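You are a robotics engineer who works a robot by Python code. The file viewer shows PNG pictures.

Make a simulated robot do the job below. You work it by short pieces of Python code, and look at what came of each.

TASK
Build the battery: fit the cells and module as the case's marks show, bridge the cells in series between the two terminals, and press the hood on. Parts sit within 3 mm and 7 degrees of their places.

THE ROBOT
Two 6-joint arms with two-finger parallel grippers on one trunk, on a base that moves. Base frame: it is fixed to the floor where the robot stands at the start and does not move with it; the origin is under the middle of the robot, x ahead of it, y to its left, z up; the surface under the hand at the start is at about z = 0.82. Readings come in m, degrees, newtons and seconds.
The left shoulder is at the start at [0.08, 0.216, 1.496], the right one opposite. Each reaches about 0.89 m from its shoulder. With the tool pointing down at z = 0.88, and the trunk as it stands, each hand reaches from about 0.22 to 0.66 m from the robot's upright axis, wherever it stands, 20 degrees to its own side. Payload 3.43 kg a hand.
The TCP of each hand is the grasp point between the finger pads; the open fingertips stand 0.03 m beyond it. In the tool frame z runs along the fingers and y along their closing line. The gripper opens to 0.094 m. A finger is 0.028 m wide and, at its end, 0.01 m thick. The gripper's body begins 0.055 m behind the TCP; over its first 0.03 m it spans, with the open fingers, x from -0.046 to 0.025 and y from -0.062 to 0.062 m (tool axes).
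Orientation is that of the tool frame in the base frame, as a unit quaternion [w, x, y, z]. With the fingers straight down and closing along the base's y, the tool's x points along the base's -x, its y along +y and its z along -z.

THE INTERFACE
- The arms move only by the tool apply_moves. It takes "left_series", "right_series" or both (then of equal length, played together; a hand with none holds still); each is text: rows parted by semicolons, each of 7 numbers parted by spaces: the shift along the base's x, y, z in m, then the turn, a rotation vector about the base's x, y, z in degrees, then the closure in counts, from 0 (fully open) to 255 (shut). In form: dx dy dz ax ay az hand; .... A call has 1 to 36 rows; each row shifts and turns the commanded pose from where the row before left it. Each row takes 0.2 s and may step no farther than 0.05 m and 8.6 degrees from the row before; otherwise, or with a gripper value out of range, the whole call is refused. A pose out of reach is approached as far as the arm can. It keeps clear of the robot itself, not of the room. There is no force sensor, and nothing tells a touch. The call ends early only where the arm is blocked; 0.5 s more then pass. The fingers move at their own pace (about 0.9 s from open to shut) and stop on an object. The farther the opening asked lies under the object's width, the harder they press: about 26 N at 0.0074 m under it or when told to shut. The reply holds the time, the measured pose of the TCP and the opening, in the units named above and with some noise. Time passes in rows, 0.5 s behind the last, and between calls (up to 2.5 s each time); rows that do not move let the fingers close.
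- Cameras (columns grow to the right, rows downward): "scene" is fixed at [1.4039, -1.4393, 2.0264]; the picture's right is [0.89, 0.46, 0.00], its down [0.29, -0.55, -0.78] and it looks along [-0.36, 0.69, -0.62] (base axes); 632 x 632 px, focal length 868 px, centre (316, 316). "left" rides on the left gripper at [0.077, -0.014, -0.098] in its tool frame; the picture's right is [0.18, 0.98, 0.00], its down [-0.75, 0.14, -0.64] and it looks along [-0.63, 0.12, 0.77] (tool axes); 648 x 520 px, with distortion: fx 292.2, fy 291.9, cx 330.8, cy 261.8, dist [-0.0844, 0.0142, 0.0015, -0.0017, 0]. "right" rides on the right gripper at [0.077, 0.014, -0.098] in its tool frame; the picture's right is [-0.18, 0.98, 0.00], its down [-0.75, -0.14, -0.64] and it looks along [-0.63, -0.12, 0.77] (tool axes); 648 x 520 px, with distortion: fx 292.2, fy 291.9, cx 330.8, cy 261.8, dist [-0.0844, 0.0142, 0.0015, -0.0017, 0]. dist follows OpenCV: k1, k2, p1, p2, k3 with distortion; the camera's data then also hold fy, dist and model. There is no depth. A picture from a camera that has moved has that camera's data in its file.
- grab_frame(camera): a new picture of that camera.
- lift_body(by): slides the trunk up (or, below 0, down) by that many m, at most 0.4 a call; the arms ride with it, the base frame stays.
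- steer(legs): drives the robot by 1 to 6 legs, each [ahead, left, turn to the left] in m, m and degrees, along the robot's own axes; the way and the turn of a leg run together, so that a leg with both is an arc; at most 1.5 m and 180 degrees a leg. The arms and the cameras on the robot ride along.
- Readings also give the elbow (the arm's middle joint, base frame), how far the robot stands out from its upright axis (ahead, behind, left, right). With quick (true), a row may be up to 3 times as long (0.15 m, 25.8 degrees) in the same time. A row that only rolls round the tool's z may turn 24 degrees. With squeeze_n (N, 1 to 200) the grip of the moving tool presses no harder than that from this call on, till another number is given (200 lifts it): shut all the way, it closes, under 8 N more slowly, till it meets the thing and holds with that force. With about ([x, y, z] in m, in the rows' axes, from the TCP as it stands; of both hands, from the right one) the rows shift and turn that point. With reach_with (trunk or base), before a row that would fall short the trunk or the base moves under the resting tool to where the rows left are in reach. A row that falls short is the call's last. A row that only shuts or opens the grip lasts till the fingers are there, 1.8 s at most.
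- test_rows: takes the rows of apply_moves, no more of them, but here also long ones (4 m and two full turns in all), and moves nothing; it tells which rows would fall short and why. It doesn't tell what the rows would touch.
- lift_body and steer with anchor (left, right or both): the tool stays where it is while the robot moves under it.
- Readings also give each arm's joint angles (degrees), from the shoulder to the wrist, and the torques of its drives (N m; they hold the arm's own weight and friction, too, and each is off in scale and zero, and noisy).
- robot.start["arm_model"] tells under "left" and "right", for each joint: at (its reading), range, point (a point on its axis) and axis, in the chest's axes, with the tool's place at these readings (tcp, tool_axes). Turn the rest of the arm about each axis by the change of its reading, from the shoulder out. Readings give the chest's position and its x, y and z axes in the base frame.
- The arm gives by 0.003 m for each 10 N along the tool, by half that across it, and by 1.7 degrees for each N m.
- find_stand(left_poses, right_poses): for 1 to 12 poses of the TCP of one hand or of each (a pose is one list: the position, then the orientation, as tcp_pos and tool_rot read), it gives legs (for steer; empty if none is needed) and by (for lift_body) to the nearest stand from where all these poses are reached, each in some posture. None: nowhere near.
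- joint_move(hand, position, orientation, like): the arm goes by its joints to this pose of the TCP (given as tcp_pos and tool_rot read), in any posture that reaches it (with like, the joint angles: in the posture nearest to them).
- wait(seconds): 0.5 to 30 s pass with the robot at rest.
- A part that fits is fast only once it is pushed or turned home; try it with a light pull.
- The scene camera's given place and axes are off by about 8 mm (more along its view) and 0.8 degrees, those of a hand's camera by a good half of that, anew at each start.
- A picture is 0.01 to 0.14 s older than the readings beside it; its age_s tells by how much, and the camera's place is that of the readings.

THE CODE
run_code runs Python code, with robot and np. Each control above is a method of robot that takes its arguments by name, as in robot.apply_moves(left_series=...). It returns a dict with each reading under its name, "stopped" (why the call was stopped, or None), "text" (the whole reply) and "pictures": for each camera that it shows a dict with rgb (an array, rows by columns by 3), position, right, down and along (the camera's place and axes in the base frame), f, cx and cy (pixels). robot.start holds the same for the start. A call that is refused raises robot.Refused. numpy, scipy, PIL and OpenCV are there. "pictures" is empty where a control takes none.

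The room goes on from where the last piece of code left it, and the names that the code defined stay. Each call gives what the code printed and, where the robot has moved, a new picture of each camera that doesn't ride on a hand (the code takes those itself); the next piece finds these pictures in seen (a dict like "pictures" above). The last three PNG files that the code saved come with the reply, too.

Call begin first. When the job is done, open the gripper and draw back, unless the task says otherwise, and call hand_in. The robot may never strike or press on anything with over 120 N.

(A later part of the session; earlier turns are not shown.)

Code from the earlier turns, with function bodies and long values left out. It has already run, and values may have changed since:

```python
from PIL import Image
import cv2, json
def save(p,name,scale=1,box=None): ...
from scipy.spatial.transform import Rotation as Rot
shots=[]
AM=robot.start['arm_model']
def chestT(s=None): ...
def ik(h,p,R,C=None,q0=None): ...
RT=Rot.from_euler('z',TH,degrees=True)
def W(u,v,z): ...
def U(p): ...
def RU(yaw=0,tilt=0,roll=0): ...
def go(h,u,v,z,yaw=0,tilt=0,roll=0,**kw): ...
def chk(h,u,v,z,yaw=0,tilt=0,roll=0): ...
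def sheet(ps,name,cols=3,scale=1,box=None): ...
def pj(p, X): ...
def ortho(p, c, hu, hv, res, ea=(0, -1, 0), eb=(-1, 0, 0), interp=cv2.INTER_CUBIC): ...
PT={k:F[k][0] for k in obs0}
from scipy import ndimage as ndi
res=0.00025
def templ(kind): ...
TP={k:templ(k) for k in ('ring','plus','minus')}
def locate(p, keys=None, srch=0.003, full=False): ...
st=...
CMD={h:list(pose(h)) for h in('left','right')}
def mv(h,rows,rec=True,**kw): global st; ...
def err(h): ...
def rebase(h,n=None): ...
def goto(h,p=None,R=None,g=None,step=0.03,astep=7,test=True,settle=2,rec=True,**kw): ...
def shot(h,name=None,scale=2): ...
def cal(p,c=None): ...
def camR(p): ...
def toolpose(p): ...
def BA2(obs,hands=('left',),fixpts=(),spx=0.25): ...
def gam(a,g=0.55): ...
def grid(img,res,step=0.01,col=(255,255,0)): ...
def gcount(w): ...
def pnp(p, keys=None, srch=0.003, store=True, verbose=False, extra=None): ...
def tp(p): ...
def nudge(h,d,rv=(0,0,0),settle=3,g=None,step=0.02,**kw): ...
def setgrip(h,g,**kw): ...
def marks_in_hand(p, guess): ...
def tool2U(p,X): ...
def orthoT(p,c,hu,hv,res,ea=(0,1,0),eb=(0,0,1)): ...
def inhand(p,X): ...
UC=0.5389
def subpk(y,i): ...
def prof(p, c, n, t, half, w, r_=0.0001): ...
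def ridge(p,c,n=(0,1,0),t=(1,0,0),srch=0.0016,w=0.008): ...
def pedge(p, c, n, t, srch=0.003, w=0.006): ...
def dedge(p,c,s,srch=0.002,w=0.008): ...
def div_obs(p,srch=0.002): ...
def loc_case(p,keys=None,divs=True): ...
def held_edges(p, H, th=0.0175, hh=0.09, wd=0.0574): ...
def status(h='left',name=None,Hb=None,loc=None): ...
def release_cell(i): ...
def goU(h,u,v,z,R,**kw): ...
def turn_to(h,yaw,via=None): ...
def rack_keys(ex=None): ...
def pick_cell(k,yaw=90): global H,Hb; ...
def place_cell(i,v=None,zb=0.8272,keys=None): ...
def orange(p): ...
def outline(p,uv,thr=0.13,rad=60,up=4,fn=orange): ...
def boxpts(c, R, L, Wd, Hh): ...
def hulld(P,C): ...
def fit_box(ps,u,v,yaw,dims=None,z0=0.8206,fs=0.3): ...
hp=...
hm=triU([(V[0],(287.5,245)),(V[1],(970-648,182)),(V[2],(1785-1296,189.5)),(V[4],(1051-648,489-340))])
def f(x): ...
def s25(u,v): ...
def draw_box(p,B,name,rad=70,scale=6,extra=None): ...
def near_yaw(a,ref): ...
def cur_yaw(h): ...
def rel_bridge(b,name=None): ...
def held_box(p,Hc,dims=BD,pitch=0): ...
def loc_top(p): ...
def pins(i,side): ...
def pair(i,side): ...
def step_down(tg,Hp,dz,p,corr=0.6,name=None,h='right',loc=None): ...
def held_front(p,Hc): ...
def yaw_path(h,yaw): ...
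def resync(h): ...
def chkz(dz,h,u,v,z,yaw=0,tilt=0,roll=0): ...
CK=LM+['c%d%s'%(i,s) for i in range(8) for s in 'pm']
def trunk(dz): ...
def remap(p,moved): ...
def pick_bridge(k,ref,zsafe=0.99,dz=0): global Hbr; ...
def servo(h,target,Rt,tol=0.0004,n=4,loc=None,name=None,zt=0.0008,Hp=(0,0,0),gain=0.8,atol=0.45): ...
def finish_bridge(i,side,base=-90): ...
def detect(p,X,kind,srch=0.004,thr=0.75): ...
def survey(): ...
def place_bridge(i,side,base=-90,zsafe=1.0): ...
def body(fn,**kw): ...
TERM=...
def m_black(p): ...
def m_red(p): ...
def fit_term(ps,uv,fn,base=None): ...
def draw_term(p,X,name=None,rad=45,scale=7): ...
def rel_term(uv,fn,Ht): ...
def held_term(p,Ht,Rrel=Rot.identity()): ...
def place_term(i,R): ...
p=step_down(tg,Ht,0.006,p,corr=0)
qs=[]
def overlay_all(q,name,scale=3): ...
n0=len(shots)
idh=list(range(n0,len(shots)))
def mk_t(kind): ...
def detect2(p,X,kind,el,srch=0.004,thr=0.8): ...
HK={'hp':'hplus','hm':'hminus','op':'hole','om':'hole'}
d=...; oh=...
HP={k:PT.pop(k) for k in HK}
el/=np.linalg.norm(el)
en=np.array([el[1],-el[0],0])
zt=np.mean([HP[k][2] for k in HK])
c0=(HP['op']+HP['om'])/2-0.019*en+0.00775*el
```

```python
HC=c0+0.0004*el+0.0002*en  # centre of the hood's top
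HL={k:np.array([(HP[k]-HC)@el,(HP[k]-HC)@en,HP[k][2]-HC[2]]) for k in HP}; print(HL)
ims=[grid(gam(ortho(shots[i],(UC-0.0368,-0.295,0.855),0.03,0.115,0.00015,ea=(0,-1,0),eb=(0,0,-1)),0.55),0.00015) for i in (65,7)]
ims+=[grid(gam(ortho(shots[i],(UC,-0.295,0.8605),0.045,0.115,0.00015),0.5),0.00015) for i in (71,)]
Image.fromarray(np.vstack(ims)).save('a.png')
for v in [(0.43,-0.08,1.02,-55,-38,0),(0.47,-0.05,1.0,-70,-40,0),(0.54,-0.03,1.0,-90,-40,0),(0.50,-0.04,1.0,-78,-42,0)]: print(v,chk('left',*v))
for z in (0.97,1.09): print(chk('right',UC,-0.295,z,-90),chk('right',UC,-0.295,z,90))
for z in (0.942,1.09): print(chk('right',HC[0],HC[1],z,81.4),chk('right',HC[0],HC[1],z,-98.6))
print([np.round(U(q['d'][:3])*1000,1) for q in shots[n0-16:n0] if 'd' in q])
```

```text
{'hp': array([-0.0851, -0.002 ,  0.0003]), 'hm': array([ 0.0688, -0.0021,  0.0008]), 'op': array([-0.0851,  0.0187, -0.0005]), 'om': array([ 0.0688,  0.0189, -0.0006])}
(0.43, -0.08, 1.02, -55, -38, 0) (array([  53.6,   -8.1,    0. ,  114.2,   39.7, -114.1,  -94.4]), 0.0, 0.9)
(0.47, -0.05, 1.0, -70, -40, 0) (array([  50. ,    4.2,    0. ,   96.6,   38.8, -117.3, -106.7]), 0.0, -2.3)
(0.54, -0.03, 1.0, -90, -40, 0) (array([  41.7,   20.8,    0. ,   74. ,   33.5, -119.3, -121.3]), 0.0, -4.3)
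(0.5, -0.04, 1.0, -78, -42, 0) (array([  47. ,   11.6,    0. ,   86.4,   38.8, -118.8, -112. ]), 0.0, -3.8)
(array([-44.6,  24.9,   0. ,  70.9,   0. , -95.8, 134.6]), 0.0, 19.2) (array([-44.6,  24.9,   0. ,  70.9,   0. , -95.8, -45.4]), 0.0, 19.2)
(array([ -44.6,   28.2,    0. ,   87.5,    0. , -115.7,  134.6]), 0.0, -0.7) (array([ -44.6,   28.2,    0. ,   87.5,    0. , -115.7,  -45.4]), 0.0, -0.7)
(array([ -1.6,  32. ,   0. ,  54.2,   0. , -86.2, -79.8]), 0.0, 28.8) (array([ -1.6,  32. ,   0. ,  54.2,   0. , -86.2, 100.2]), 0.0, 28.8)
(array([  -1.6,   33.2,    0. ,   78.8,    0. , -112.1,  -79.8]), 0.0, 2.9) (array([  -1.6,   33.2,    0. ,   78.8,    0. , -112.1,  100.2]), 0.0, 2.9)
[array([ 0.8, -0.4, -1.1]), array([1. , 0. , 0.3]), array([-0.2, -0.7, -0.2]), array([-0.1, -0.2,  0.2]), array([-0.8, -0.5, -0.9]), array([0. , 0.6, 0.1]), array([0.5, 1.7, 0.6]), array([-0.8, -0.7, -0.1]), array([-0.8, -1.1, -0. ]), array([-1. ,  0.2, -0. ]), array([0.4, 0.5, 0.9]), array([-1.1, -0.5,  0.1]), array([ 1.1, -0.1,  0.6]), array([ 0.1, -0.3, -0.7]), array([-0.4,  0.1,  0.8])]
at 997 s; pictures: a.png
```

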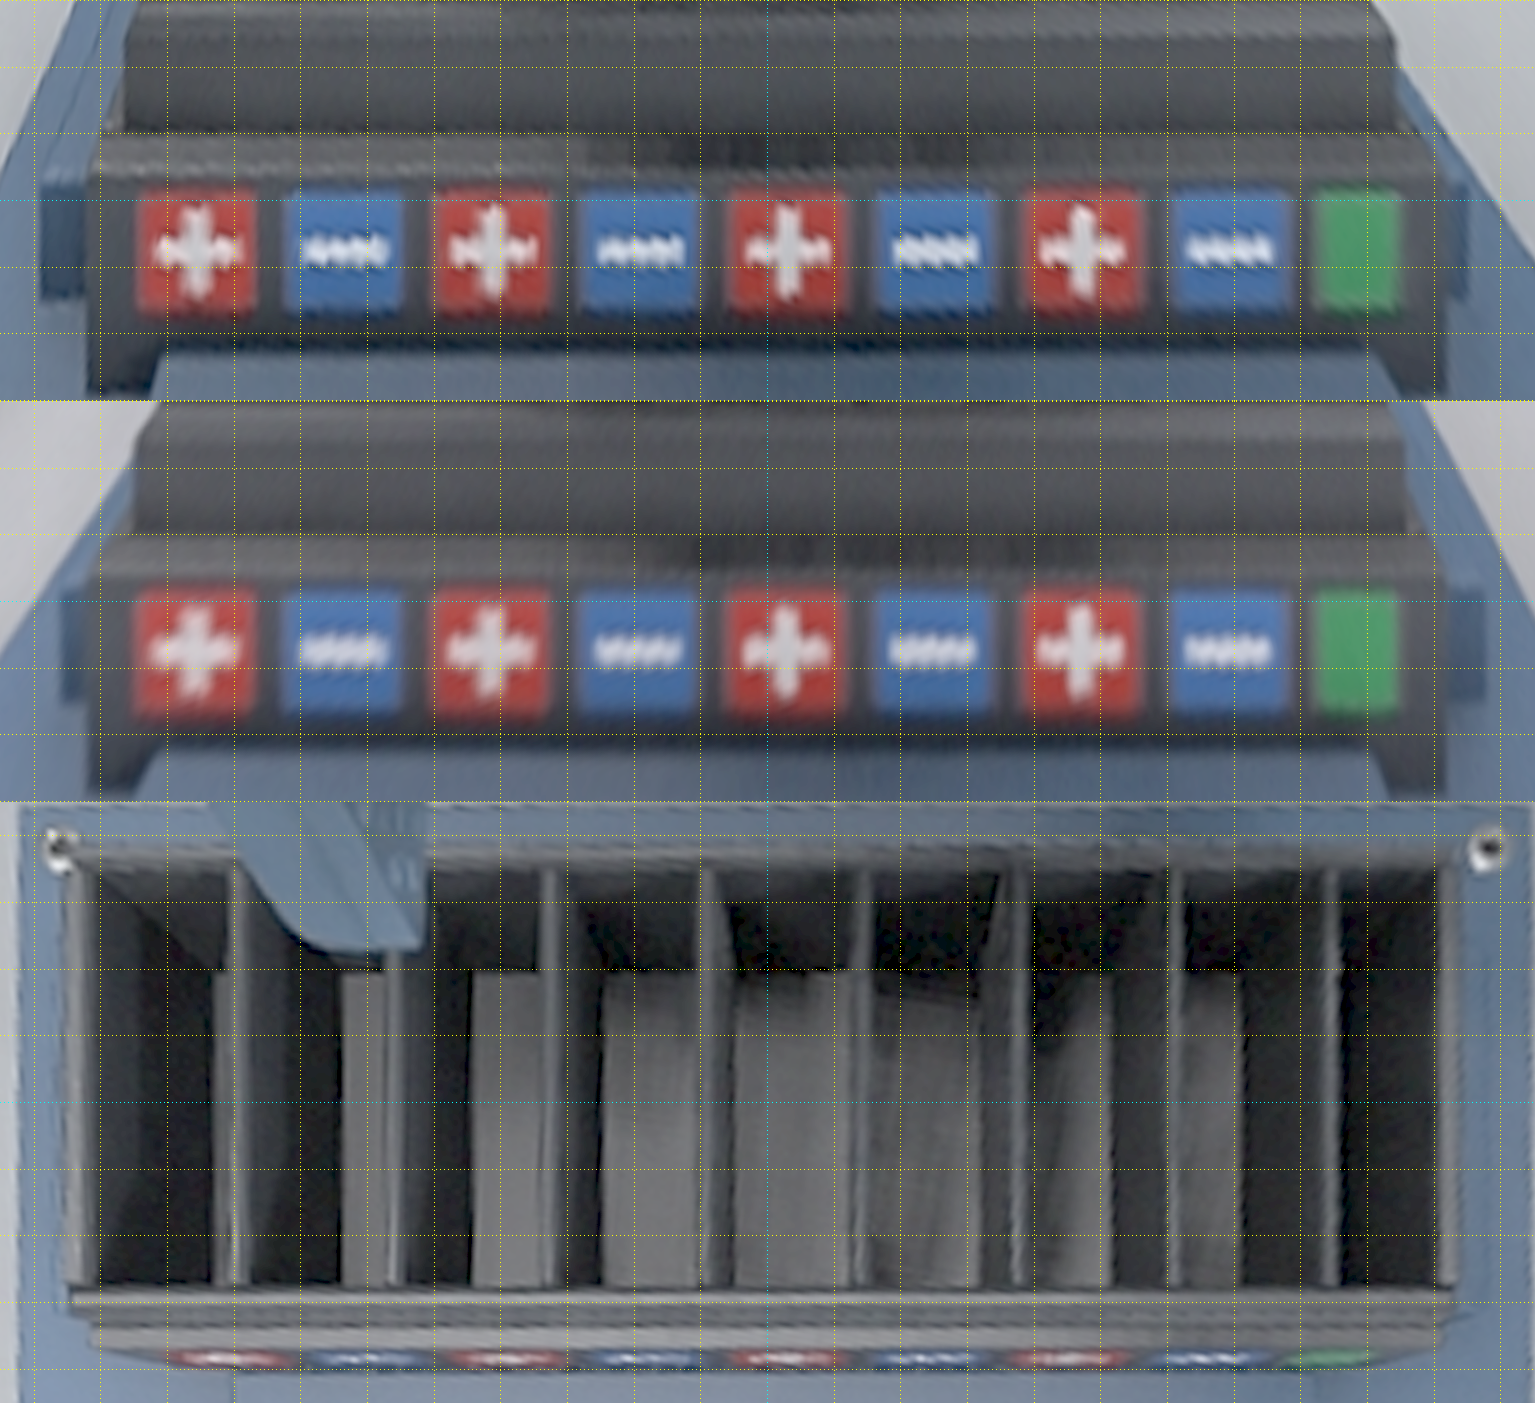

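```python
import inspect
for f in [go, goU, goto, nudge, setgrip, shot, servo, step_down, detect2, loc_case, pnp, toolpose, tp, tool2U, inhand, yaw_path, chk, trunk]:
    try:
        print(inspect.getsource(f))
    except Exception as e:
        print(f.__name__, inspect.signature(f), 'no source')
print(HK, HL, HC, el, en)
p=shot('right','h0')
save(p['rgb'],'h0.png') if False else None
print(p.keys())
```

```text
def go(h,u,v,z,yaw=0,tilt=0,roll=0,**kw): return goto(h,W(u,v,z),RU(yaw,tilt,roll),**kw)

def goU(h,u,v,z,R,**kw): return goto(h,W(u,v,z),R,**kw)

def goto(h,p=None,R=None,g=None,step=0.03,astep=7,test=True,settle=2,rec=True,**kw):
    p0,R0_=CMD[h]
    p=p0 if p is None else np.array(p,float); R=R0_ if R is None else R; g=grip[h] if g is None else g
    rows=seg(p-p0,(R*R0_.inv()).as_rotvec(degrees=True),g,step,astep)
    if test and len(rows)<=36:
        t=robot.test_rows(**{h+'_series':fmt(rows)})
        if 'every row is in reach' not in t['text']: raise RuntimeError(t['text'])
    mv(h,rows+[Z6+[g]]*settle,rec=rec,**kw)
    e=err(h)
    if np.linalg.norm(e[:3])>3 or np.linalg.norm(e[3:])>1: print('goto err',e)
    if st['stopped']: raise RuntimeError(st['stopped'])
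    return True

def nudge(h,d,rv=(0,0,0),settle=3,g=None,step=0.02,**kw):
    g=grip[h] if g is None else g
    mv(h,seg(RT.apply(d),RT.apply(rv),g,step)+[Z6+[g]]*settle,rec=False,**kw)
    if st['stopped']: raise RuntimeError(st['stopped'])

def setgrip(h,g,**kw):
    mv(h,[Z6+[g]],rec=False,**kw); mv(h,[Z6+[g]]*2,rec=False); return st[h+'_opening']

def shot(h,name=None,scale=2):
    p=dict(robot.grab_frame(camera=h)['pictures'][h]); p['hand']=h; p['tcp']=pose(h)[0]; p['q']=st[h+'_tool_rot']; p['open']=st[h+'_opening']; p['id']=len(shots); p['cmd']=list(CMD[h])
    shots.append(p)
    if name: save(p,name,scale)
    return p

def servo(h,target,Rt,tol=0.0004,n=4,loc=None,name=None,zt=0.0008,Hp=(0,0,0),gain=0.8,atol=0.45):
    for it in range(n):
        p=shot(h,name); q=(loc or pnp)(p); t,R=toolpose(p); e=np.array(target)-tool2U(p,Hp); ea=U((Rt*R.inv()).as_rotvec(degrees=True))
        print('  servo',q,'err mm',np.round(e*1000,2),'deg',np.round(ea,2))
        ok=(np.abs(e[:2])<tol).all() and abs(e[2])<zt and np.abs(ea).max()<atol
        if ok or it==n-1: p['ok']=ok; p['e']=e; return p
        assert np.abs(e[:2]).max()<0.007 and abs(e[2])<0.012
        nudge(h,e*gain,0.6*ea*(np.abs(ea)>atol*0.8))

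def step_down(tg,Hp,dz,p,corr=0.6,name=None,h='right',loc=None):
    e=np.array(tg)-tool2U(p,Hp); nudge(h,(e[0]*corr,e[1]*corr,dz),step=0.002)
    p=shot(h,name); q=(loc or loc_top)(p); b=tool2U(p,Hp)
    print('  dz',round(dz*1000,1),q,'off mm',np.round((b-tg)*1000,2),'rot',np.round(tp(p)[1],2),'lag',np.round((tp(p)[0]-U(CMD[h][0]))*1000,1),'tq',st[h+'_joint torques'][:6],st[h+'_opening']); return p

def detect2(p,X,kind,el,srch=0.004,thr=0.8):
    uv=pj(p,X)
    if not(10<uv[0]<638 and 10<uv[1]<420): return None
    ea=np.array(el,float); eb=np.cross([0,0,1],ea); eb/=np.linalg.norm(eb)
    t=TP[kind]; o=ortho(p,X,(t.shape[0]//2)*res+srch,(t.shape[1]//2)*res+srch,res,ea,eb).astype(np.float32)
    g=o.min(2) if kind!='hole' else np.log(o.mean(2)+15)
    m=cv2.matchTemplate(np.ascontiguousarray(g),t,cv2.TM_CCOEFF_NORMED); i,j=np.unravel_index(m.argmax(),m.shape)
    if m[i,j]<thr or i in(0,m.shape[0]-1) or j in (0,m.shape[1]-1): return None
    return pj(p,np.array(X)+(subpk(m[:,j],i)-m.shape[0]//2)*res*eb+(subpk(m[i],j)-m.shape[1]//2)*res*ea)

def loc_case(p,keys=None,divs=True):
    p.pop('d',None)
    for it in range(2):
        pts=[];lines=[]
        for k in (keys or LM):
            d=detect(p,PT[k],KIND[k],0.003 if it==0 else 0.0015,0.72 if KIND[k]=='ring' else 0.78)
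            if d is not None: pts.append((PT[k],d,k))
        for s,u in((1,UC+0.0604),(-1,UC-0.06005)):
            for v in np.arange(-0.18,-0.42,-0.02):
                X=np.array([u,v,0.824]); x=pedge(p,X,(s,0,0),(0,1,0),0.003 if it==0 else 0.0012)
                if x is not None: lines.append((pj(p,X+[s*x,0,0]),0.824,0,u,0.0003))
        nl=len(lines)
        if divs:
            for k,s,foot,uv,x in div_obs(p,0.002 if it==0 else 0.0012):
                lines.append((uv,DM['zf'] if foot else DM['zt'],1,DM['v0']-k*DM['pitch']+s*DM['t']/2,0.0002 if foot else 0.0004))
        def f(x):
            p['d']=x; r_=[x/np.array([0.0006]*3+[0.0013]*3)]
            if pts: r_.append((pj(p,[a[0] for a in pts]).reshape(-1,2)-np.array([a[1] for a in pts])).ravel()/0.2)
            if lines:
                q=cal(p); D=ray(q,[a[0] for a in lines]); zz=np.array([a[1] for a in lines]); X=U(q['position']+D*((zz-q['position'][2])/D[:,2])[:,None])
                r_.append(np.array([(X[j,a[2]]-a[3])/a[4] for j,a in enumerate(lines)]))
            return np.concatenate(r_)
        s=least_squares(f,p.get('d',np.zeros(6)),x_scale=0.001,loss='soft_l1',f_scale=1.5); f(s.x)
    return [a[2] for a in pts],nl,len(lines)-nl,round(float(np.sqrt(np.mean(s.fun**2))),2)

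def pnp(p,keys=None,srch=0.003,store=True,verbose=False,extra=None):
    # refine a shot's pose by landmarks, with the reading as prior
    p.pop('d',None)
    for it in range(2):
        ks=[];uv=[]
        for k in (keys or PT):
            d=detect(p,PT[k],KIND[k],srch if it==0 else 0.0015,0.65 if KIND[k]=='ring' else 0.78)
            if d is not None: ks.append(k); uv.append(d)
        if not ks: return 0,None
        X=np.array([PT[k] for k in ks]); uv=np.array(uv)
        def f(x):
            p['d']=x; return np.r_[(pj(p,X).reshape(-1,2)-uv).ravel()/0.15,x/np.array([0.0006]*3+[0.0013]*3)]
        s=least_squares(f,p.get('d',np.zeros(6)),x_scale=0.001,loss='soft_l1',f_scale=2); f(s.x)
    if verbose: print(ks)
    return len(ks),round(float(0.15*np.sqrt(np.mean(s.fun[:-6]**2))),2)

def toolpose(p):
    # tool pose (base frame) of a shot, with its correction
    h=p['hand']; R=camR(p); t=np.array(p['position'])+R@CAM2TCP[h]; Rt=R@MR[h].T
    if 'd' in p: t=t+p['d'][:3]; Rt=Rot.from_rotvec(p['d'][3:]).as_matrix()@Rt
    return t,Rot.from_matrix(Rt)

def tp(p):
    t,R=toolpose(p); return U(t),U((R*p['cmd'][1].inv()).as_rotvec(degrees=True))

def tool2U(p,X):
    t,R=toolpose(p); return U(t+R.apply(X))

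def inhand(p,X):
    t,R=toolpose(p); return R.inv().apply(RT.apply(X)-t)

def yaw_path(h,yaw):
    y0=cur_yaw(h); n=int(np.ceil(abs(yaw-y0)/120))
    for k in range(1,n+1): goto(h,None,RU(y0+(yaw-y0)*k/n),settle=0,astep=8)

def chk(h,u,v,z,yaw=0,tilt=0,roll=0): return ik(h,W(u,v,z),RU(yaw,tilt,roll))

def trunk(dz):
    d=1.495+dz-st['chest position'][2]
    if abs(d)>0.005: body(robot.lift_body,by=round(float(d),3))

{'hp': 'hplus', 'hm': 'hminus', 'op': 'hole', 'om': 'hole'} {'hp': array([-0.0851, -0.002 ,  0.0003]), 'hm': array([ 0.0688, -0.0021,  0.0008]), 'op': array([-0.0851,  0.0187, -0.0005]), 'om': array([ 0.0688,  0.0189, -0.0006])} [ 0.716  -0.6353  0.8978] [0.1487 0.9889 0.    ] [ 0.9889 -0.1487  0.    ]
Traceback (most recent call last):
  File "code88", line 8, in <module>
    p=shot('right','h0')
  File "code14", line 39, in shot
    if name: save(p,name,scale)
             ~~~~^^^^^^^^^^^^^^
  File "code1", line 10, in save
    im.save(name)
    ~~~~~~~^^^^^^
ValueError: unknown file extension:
at 997 s; pictures: none, as the robot has not moved
```

```python
p=shot('right','h0.png')
q=shot('left','h0l.png')
s=robot.grab_frame(camera='scene')['pictures']['scene']; save(s,'h0s.png',2)
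```

```text
at 997 s; pictures: h0.png, h0l.png, h0s.png
```

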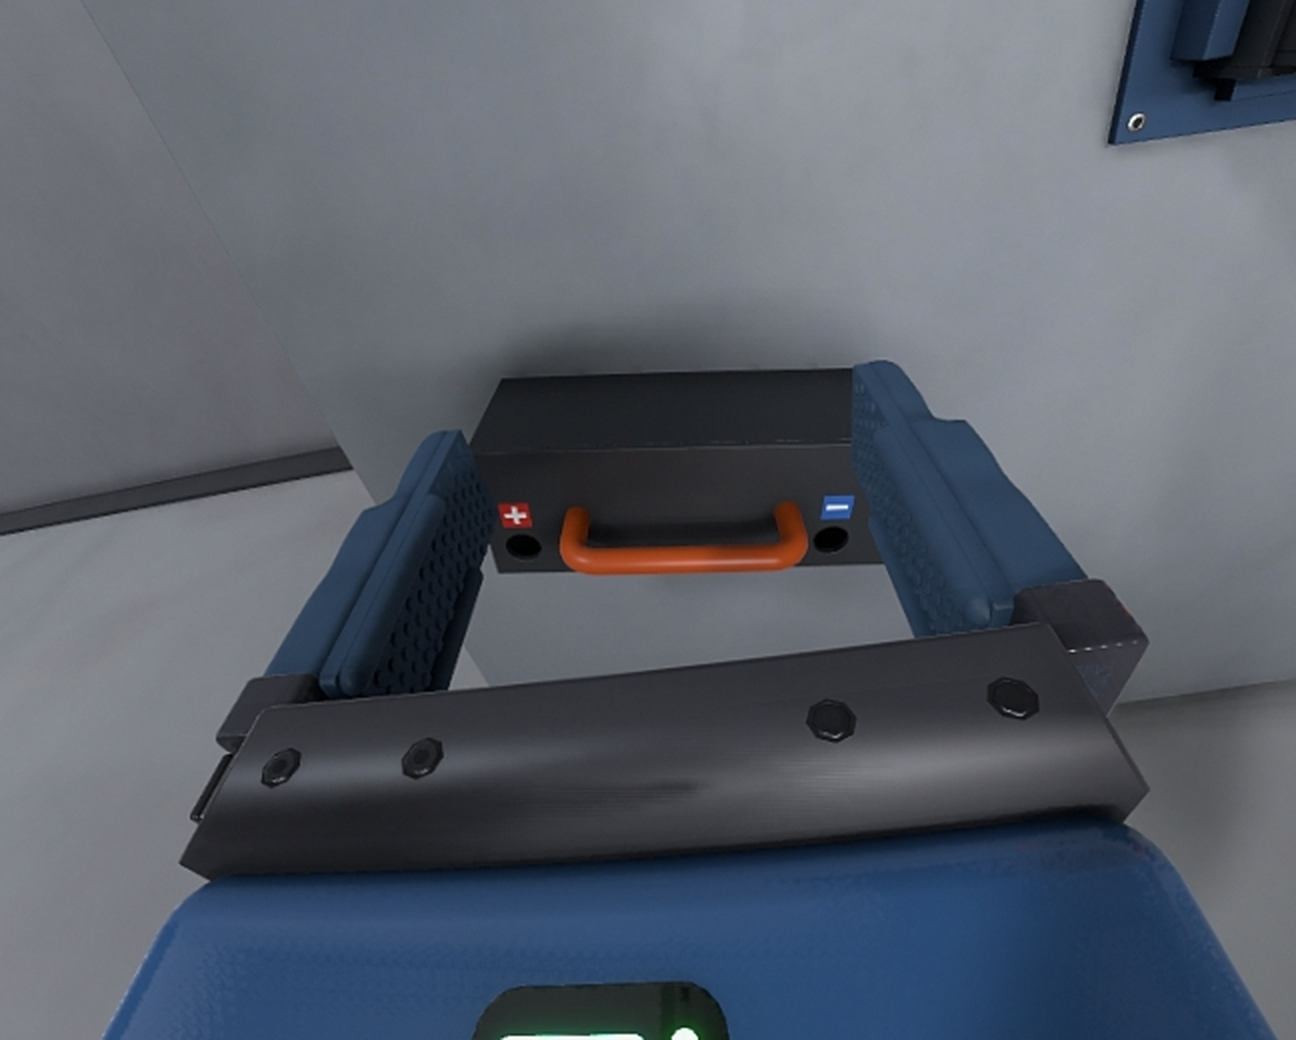

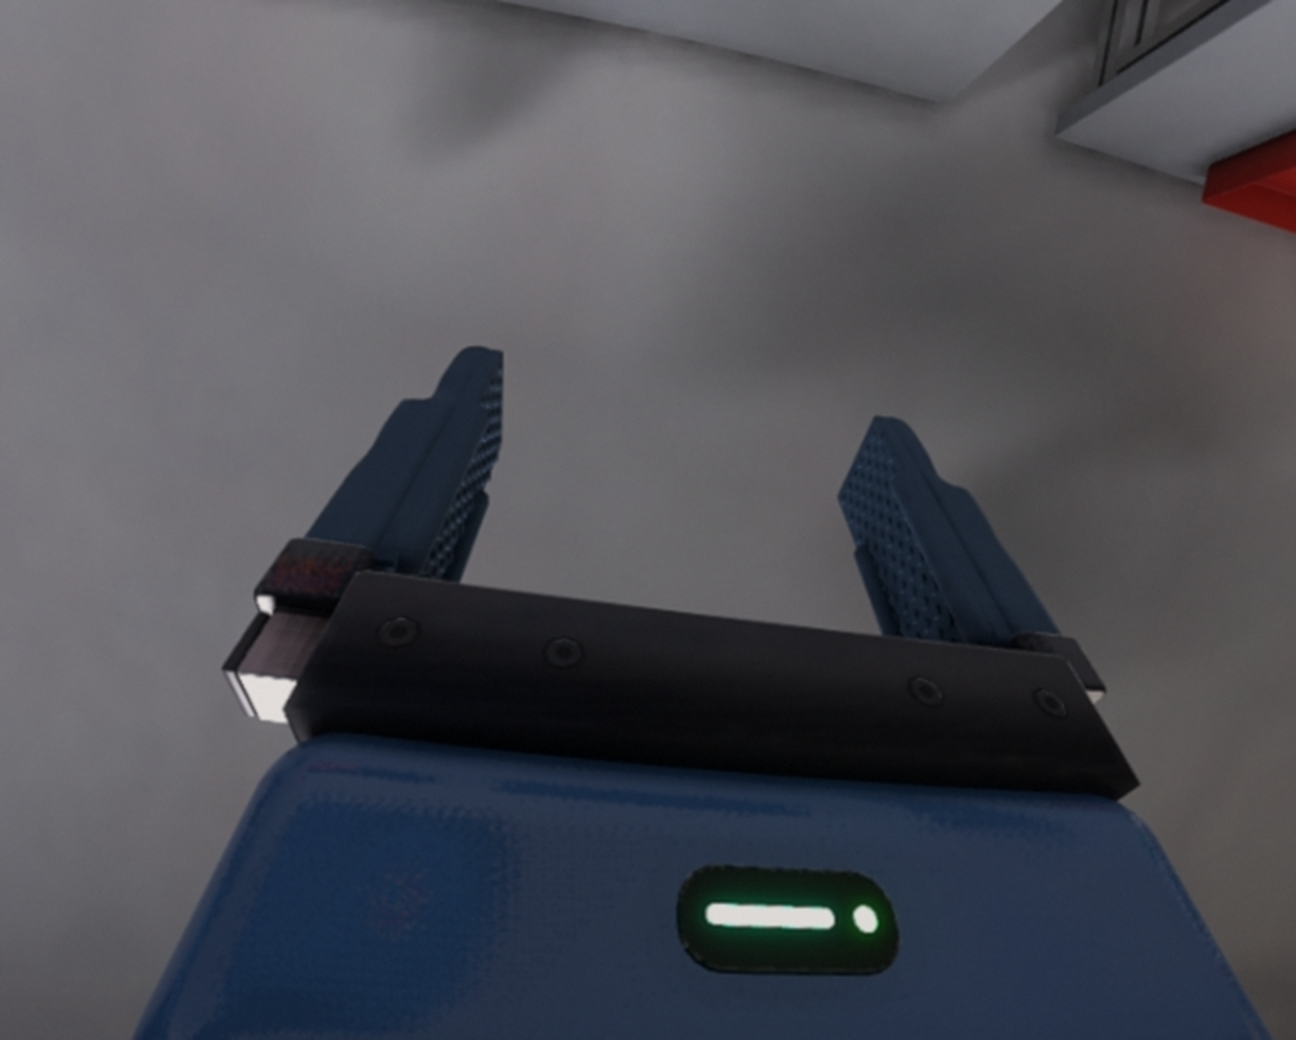

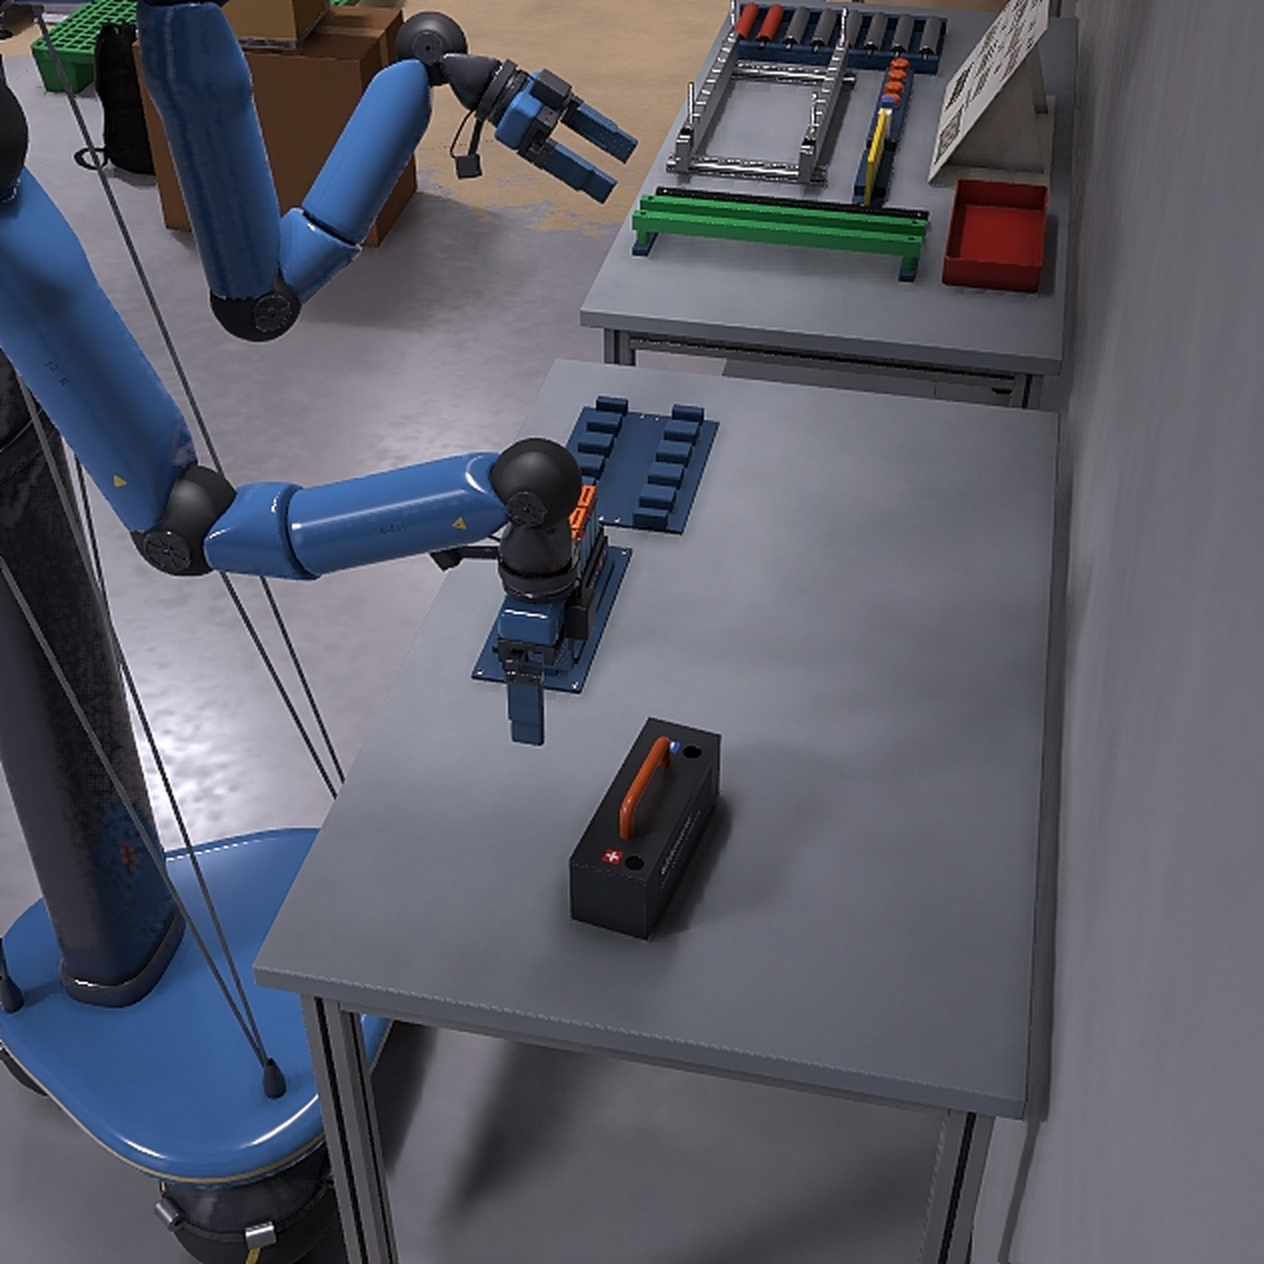

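```python
def chkb(du,dv,h,u,v,z,yaw=0,tilt=0,roll=0,q0=None):
    C=chestT().copy(); C[:3,3]+=RT.apply([du,dv,0]); q,e,m=ik(h,W(u,v,z),RU(yaw,tilt,roll),C,q0); return (tuple(int(a) for a in q[[0,1,3,5,6]]) if e<1e-3 else None)
print(st['chest position'], st['right_joint angles'], AM['right']['range'])
for du in (0,-0.03,-0.05,-0.07):
    print(du)
    for nm,a in [('pick',(0.716,-0.635,0.941,81.45)),('lift',(0.716,-0.635,1.10,81.45)),('mid',(0.66,-0.46,1.10,0)),('over',(0.539,-0.295,1.10,-90)),('seat',(0.539,-0.295,0.98,-90)),('pickB',(0.716,-0.635,0.941,-98.55)),('overB',(0.539,-0.295,1.10,90))]:
        print('  ',nm,chkb(du,0,'right',*a))
    for a in [(0.43,-0.08,1.02,-55,-38,0),(0.50,-0.05,0.98,-80,-30,0),(0.45,-0.10,0.97,-60,-30,0)]:
        print('   L',a,chkb(du,0,'left',*a))
```

```text
[0.2142, -0.3907, 1.4925] [-2.6, 15.2, 0.0, 94.5, -0.2, -110.2, 2.7] [[-107.0, 107.0], [-66.0, 124.0], [0.0, 0.0], [2.0, 147.0], [-164.0, 164.0], [-115.0, 115.0], [-172.0, 172.0]]
0
   pick (-1, 32, 53, -86, -79)
   lift (-1, 33, 79, -113, -79)
   mid (-21, 30, 85, -115, 21)
   over (-44, 28, 88, -117, 134)
   seat (-44, 24, 72, -97, 134)
   pickB (-1, 32, 53, -86, 100)
   overB (-44, 28, 88, -117, -45)
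   L (0.43, -0.08, 1.02, -55, -38, 0) (53, -8, 114, -114, -94)
   L (0.5, -0.05, 0.98, -80, -30, 0) (41, 8, 92, -114, -113)
   L (0.45, -0.1, 0.97, -60, -30, 0) (43, -8, 108, -105, -96)
-0.03
   pick (-1, 40, 39, -79, -79)
   lift (-1, 38, 70, -109, -79)
   mid (-20, 35, 77, -112, 20)
   over (-42, 32, 82, -114, 132)
   seat (-42, 29, 66, -95, 132)
   pickB (-1, 40, 39, -79, 100)
   overB (-42, 32, 82, -114, -47)
   L (0.43, -0.08, 1.02, -55, -38, 0) (49, -5, 111, -111, -90)
   L (0.5, -0.05, 0.98, -80, -30, 0) (39, 11, 87, -111, -111)
   L (0.45, -0.1, 0.97, -60, -30, 0) (39, -4, 105, -103, -93)
-0.05
   pick (-1, 50, 20, -70, -80)
   lift (-1, 42, 63, -106, -80)
   mid (-19, 38, 71, -110, 19)
   over (-40, 34, 78, -113, 130)
   seat (-40, 32, 60, -93, 130)
   pickB (-1, 50, 20, -70, 100)
   overB (-40, 34, 78, -113, -49)
   L (0.43, -0.08, 1.02, -55, -38, 0) (46, -3, 109, -109, -88)
   L (0.5, -0.05, 0.98, -80, -30, 0) (37, 14, 83, -110, -110)
   L (0.45, -0.1, 0.97, -60, -30, 0) (37, -2, 102, -102, -91)
-0.07
   pick None
   lift (-1, 46, 55, -102, -80)
   mid (-19, 41, 65, -107, 19)
   over (-39, 37, 73, -110, 129)
   seat (-39, 35, 55, -90, 129)
   pickB None
   overB (-39, 37, 73, -110, -50)
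   L (0.43, -0.08, 1.02, -55, -38, 0) (44, 0, 106, -108, -87)
   L (0.5, -0.05, 0.98, -80, -30, 0) (35, 16, 79, -108, -109)
   L (0.45, -0.1, 0.97, -60, -30, 0) (35, 0, 99, -101, -89)
at 997 s; pictures: none, as the robot has not moved
```

```python
body(robot.steer,legs=[[-0.035,0,0]])
print(U(np.array(st['chest position'])), st['stopped'])
for h in CMD: print(h,U(CMD[h][0]),cur_yaw(h),err(h), st[h+'_joint angles'])
print(CMD['left'][1].as_matrix().round(2))
for a in [(0.47,-0.08,1.10,-30,-30,0),(0.45,-0.08,1.05,-60,-30,0),(0.46,-0.11,0.97,-60,-32,0),(0.46,-0.11,0.95,-60,-35,0),(0.48,-0.05,1.15,0,-45,0)]:
    print(a,chk('left',*a))
```

```text
body None [ 0.0564 -0.4346  1.4919] -0.16 err [-1.   -0.94 -0.95 -0.08  0.48 -0.28]
[ 0.0564 -0.4346  1.4919] None
left [ 0.4965 -0.0514  1.2531] 0.061327466515435324 [ 0.      0.      0.      0.3368  0.1415 -0.07  ] [43.1, -2.8, 0.0, 144.3, 36.2, -89.9, -25.3]
right [ 0.5781 -0.632   1.0206] -0.10153864059843379 [ 0.      0.      0.     -0.0796  0.4792 -0.2838] [-2.6, 15.1, 0.0, 94.6, -0.2, -110.2, 2.8]
[[-0.48 -0.27  0.84]
 [-0.14  0.96  0.23]
 [-0.87 -0.   -0.49]]
(0.47, -0.08, 1.1, -30, -30, 0) (array([  38.2,   -1.8,    0. ,  125.9,   29.3, -109.5,  -54.4]), 0.0, 5.5)
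(0.45, -0.08, 1.05, -60, -30, 0) (array([  41.3,    0.7,    0. ,  113.4,   33. , -116.4,  -86.6]), 0.0, -1.4)
(0.46, -0.11, 0.97, -60, -32, 0) (array([  37.4,   -3.2,    0. ,  102.4,   32.3, -101.8,  -91.1]), 0.0, 13.2)
(0.46, -0.11, 0.95, -60, -35, 0) (array([ 38.9,  -3.1,   0. ,  97.6,  34.9, -98.9, -94.5]), 0.0, 16.1)
(0.48, -0.05, 1.15, 0, -45, 0) (array([ 40.7,  -7.9,   0. , 135.8,  27.2, -90.8, -30.9]), 0.0, 11.2)
at 998 s; pictures: scene
```

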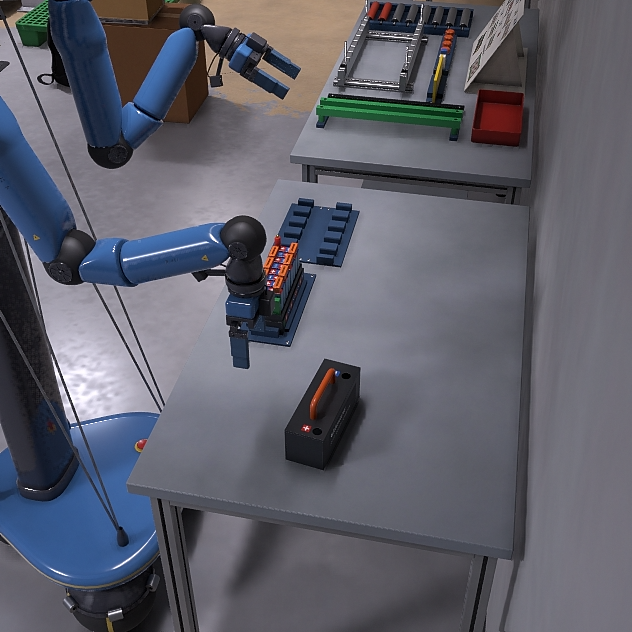

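```python
go('left',0.48,-0.05,1.15,0,-45,0,settle=0)
go('left',0.47,-0.07,1.04,-30,-35,0,settle=0)
go('left',0.46,-0.09,0.98,-60,-35,0)
pl=shot('left','hl1.png')
print(st['left_joint angles'], U(np.array(st['left_elbow'])) if 'left_elbow' in st else [k for k in st])
print(list(PT.keys()))
print(pnp(pl,verbose=True), pl.get('d'))
```

```text
goto err [ 4.118  -3.3566 -4.18    0.4061  0.3089  0.0551]
goto err [ 3.2801 -3.3778 -4.88    0.0585  0.0075 -0.5823]
goto err [ 3.946  -3.0477 -2.98    0.4263  0.045  -0.2728]
[41.0, -1.4, 0.0, 101.1, 35.1, -104.2, -93.9] [ 0.1668 -0.2007  1.1309]
['s1', 's2', 's3', 's4', 'r1', 'r2', 'r3', 'r4', 'c0p', 'c0m', 'c1p', 'c1m', 'c2p', 'c2m', 'c3p', 'c3m', 'c4p', 'c4m', 'c5p', 'c5m', 'c6p', 'c6m', 'c7p', 'c7m']
['s4', 'c0p', 'c0m', 'c6m']
(4, 0.19) [-0.0017  0.0002  0.0008  0.0017 -0.001  -0.0024]
at 1003 s; pictures: scene, hl1.png
```

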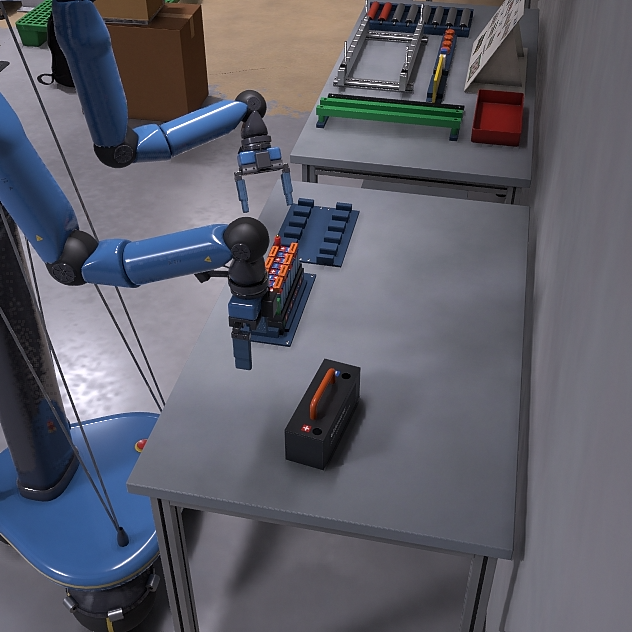

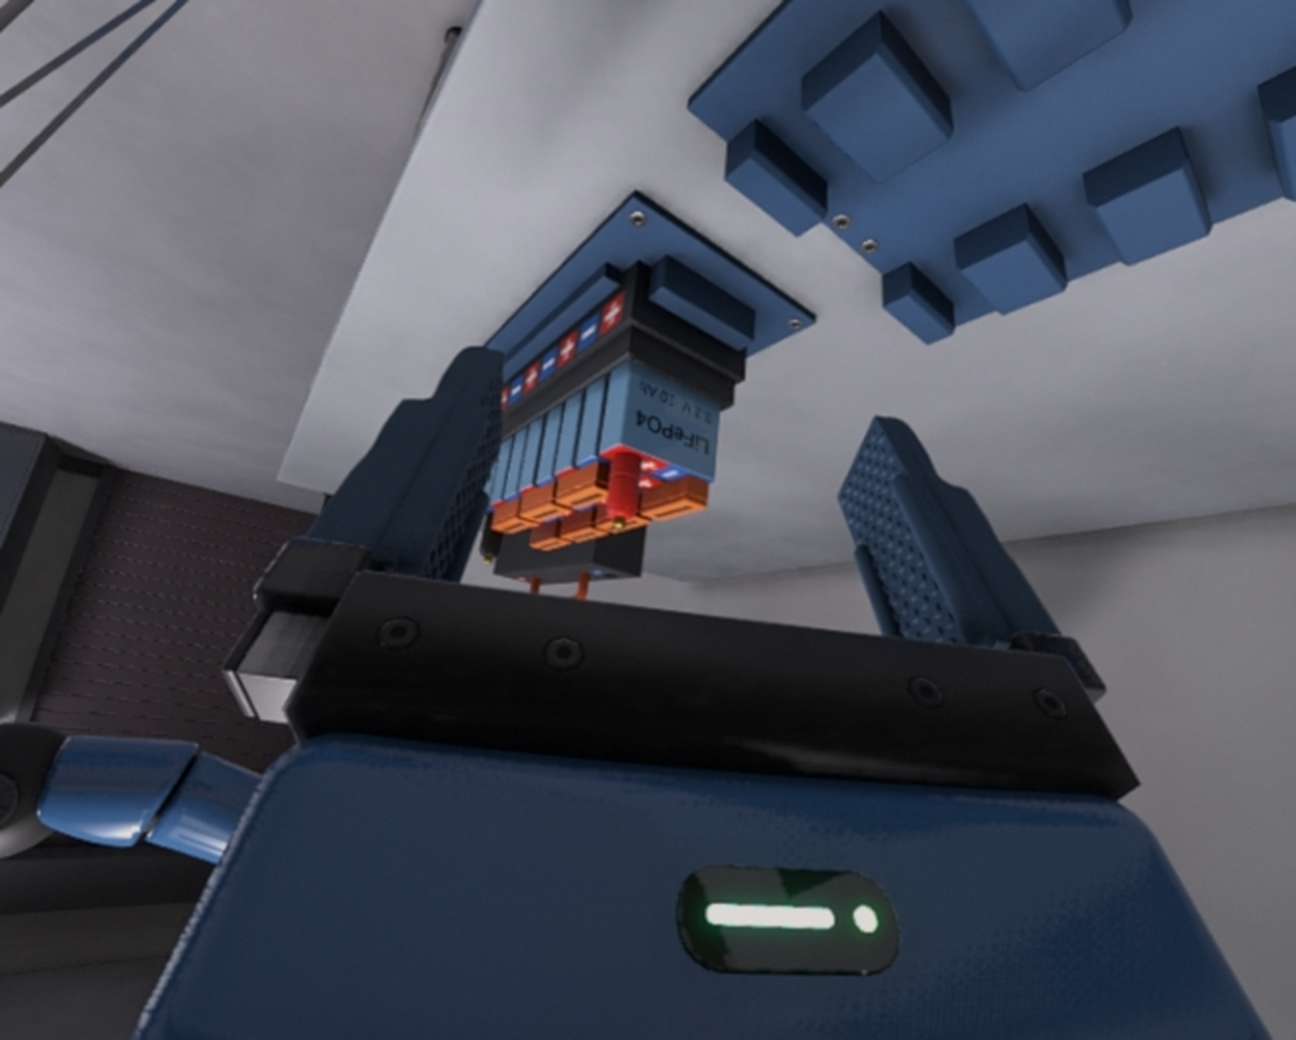

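```python
print(chk('left',0.438,-0.125,0.98,-60,-42,0))
go('left',0.436,-0.122,0.983,-60,-42,0)
pl=shot('left','hl1.png')
print(st['left_joint angles'], U(np.array(st['left_elbow'])))
print(pnp(pl,verbose=True), pl.get('d'))
go('right',0.60,-0.55,1.07,0,settle=0)
go('right',0.58,-0.40,1.07,-60,settle=0)
go('right',0.539,-0.295,1.05,-90)
for i in range(4):
    p=shot('right','hr1.png' if i==0 else None); t0=tp(p)[0]; q=loc_case(p,keys=CK,divs=False); print(q,np.round(U(p['d'][:3])*1000,2),np.round(np.degrees(U(p['d'][3:])),2),np.round(tp(p)[0],4),np.round(tp(p)[1],2))
print(U(CMD['right'][0]))
```

```text
(array([  43.5,   -7.3,    0. ,  104.8,   42.2, -104.4,  -94.9]), 0.0, 10.6)
goto err [ 3.7833 -2.2319 -4.4     0.722  -0.0983 -0.1966]
[43.1, -7.1, 0.0, 104.6, 41.7, -104.1, -95.3] [ 0.1354 -0.2231  1.1268]
['r1', 'r2', 'c0m']
(3, 0.07) [-0.0001  0.0001  0.0001 -0.0002  0.0002  0.0004]
Traceback (most recent call last):
  File "code93", line 6, in <module>
    go('right',0.60,-0.55,1.07,0,settle=0)
    ~~^^^^^^^^^^^^^^^^^^^^^^^^^^^^^^^^^^^^
  File "code8", line 3, in go
    def go(h,u,v,z,yaw=0,tilt=0,roll=0,**kw): return goto(h,W(u,v,z),RU(yaw,tilt,roll),**kw)
                                                     ~~~~^^^^^^^^^^^^^^^^^^^^^^^^^^^^^^^^^^^
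  File "code14", line 26, in goto
    if 'every row is in reach' not in t['text']: raise RuntimeError(t['text'])
                                                 ^^^^^^^^^^^^^^^^^^^^^^^^^^^^^
RuntimeError: right hand would fall short: row 4 (row 4: joint 5 at its end (1 is at the shoulder); short by 0.012 m and 0.0 degrees; no clear posture reaches the last pose from here; it does with the base -0.071 m ahead and 0.071 to the left; it does with the tool turned by [14.0, 4.0, 0.0] degrees about the base axes; with reach_with the robot looks for a place from which the rows are in reach)
at 1004 s; pictures: scene, hl1.png
```

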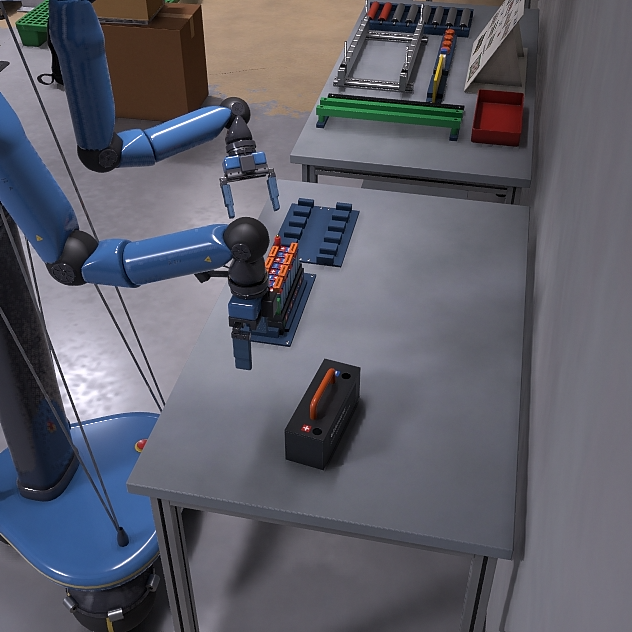

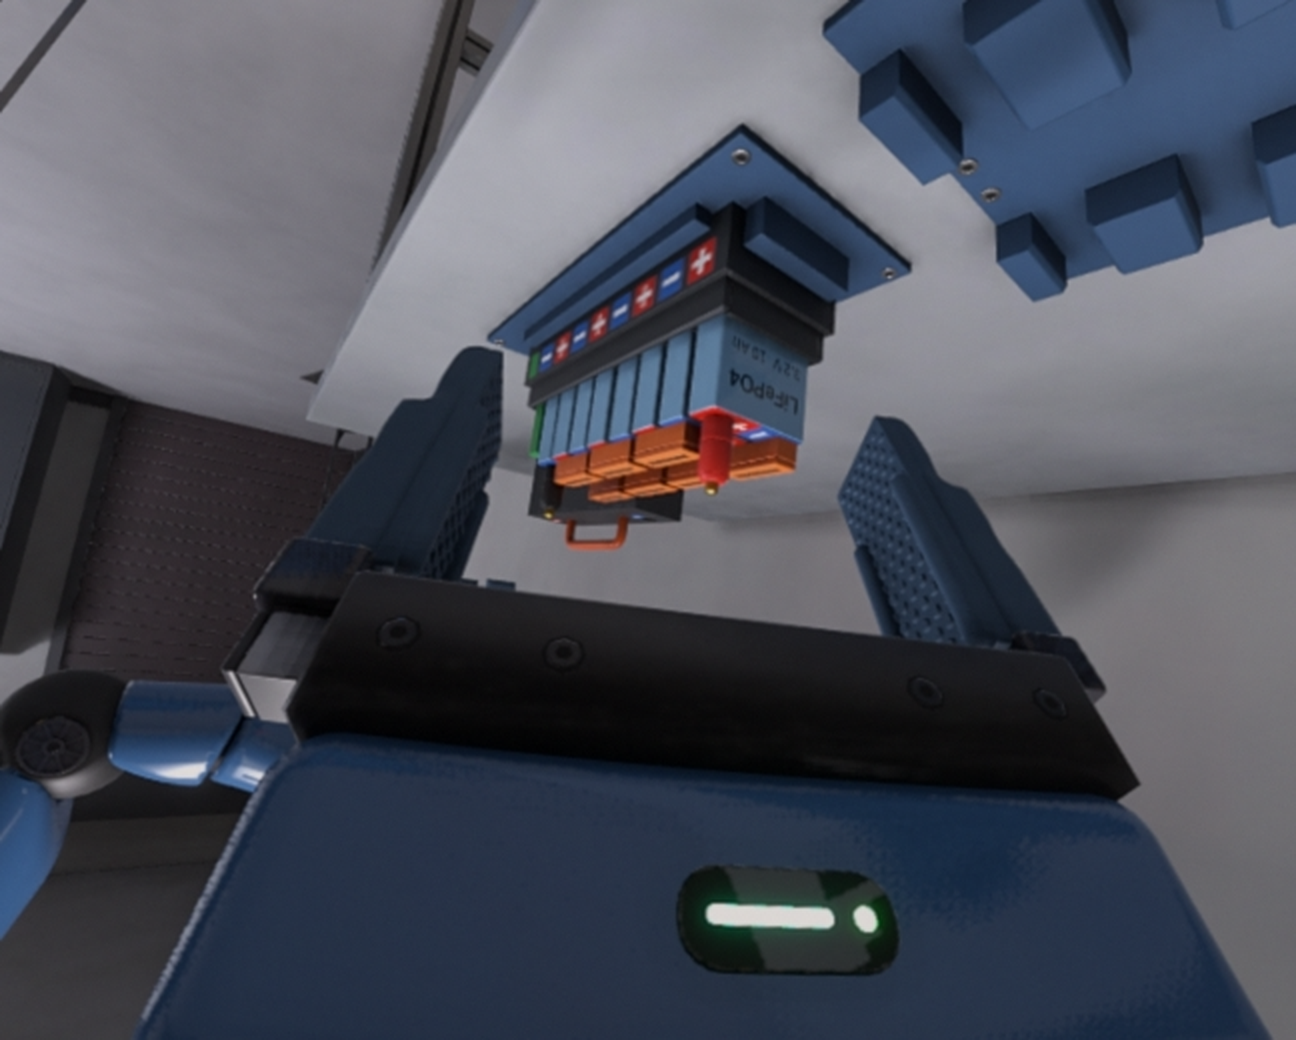

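```python
go('right',0.66,-0.56,1.06,0,settle=0)
go('right',0.62,-0.41,1.06,-60,settle=0)
go('right',0.539,-0.295,1.05,-90)
for i in range(4):
    p=shot('right','hr1.png' if i==0 else None); t0=tp(p)[0]; q=loc_case(p,keys=CK,divs=False); print(q,np.round(U(p['d'][:3])*1000,2),np.round(np.degrees(U(p['d'][3:])),2),np.round(tp(p)[0],4),np.round(tp(p)[1],2))
print(U(CMD['right'][0]))
```

```text
goto err [ 4.3952  0.3908 -0.4    -0.2771  0.5014 -0.3852]
goto err [ 5.7613 -0.5078 -1.      0.7444  0.5819 -0.5668]
goto err [ 2.5762 -2.5639 -1.3     0.8476  0.209  -0.5339]
(['s1', 's3', 'c2m', 'c3p', 'c4p', 'c4m', 'c5p', 'c5m', 'c6p', 'c6m', 'c7p', 'c7m'], 21, 0, 0.69) [-0.46  0.36  0.58] [-0.06 -0.1  -0.03] [ 0.5419 -0.298   1.0481] [ 0.73  0.11 -0.48]
(['s1', 's3', 'c2m', 'c3p', 'c4p', 'c4m', 'c5p', 'c5m', 'c6p', 'c6m', 'c7p', 'c7m'], 21, 0, 0.7) [-0.46  0.36  0.57] [-0.06 -0.1  -0.03] [ 0.5419 -0.298   1.0481] [ 0.73  0.11 -0.48]
(['s1', 's3', 'c2m', 'c3p', 'c4p', 'c4m', 'c5p', 'c5m', 'c6p', 'c6m', 'c7p', 'c7m'], 21, 0, 0.69) [-0.46  0.36  0.57] [-0.06 -0.1  -0.03] [ 0.5419 -0.298   1.0481] [ 0.73  0.11 -0.48]
(['s1', 's3', 'c2m', 'c3p', 'c4p', 'c4m', 'c5p', 'c5m', 'c6p', 'c6m', 'c7p', 'c7m'], 21, 0, 0.69) [-0.46  0.36  0.58] [-0.06 -0.1  -0.03] [ 0.5419 -0.298   1.0481] [ 0.73  0.11 -0.48]
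[ 0.539 -0.295  1.05 ]
at 1010 s; pictures: scene, hr1.png
```

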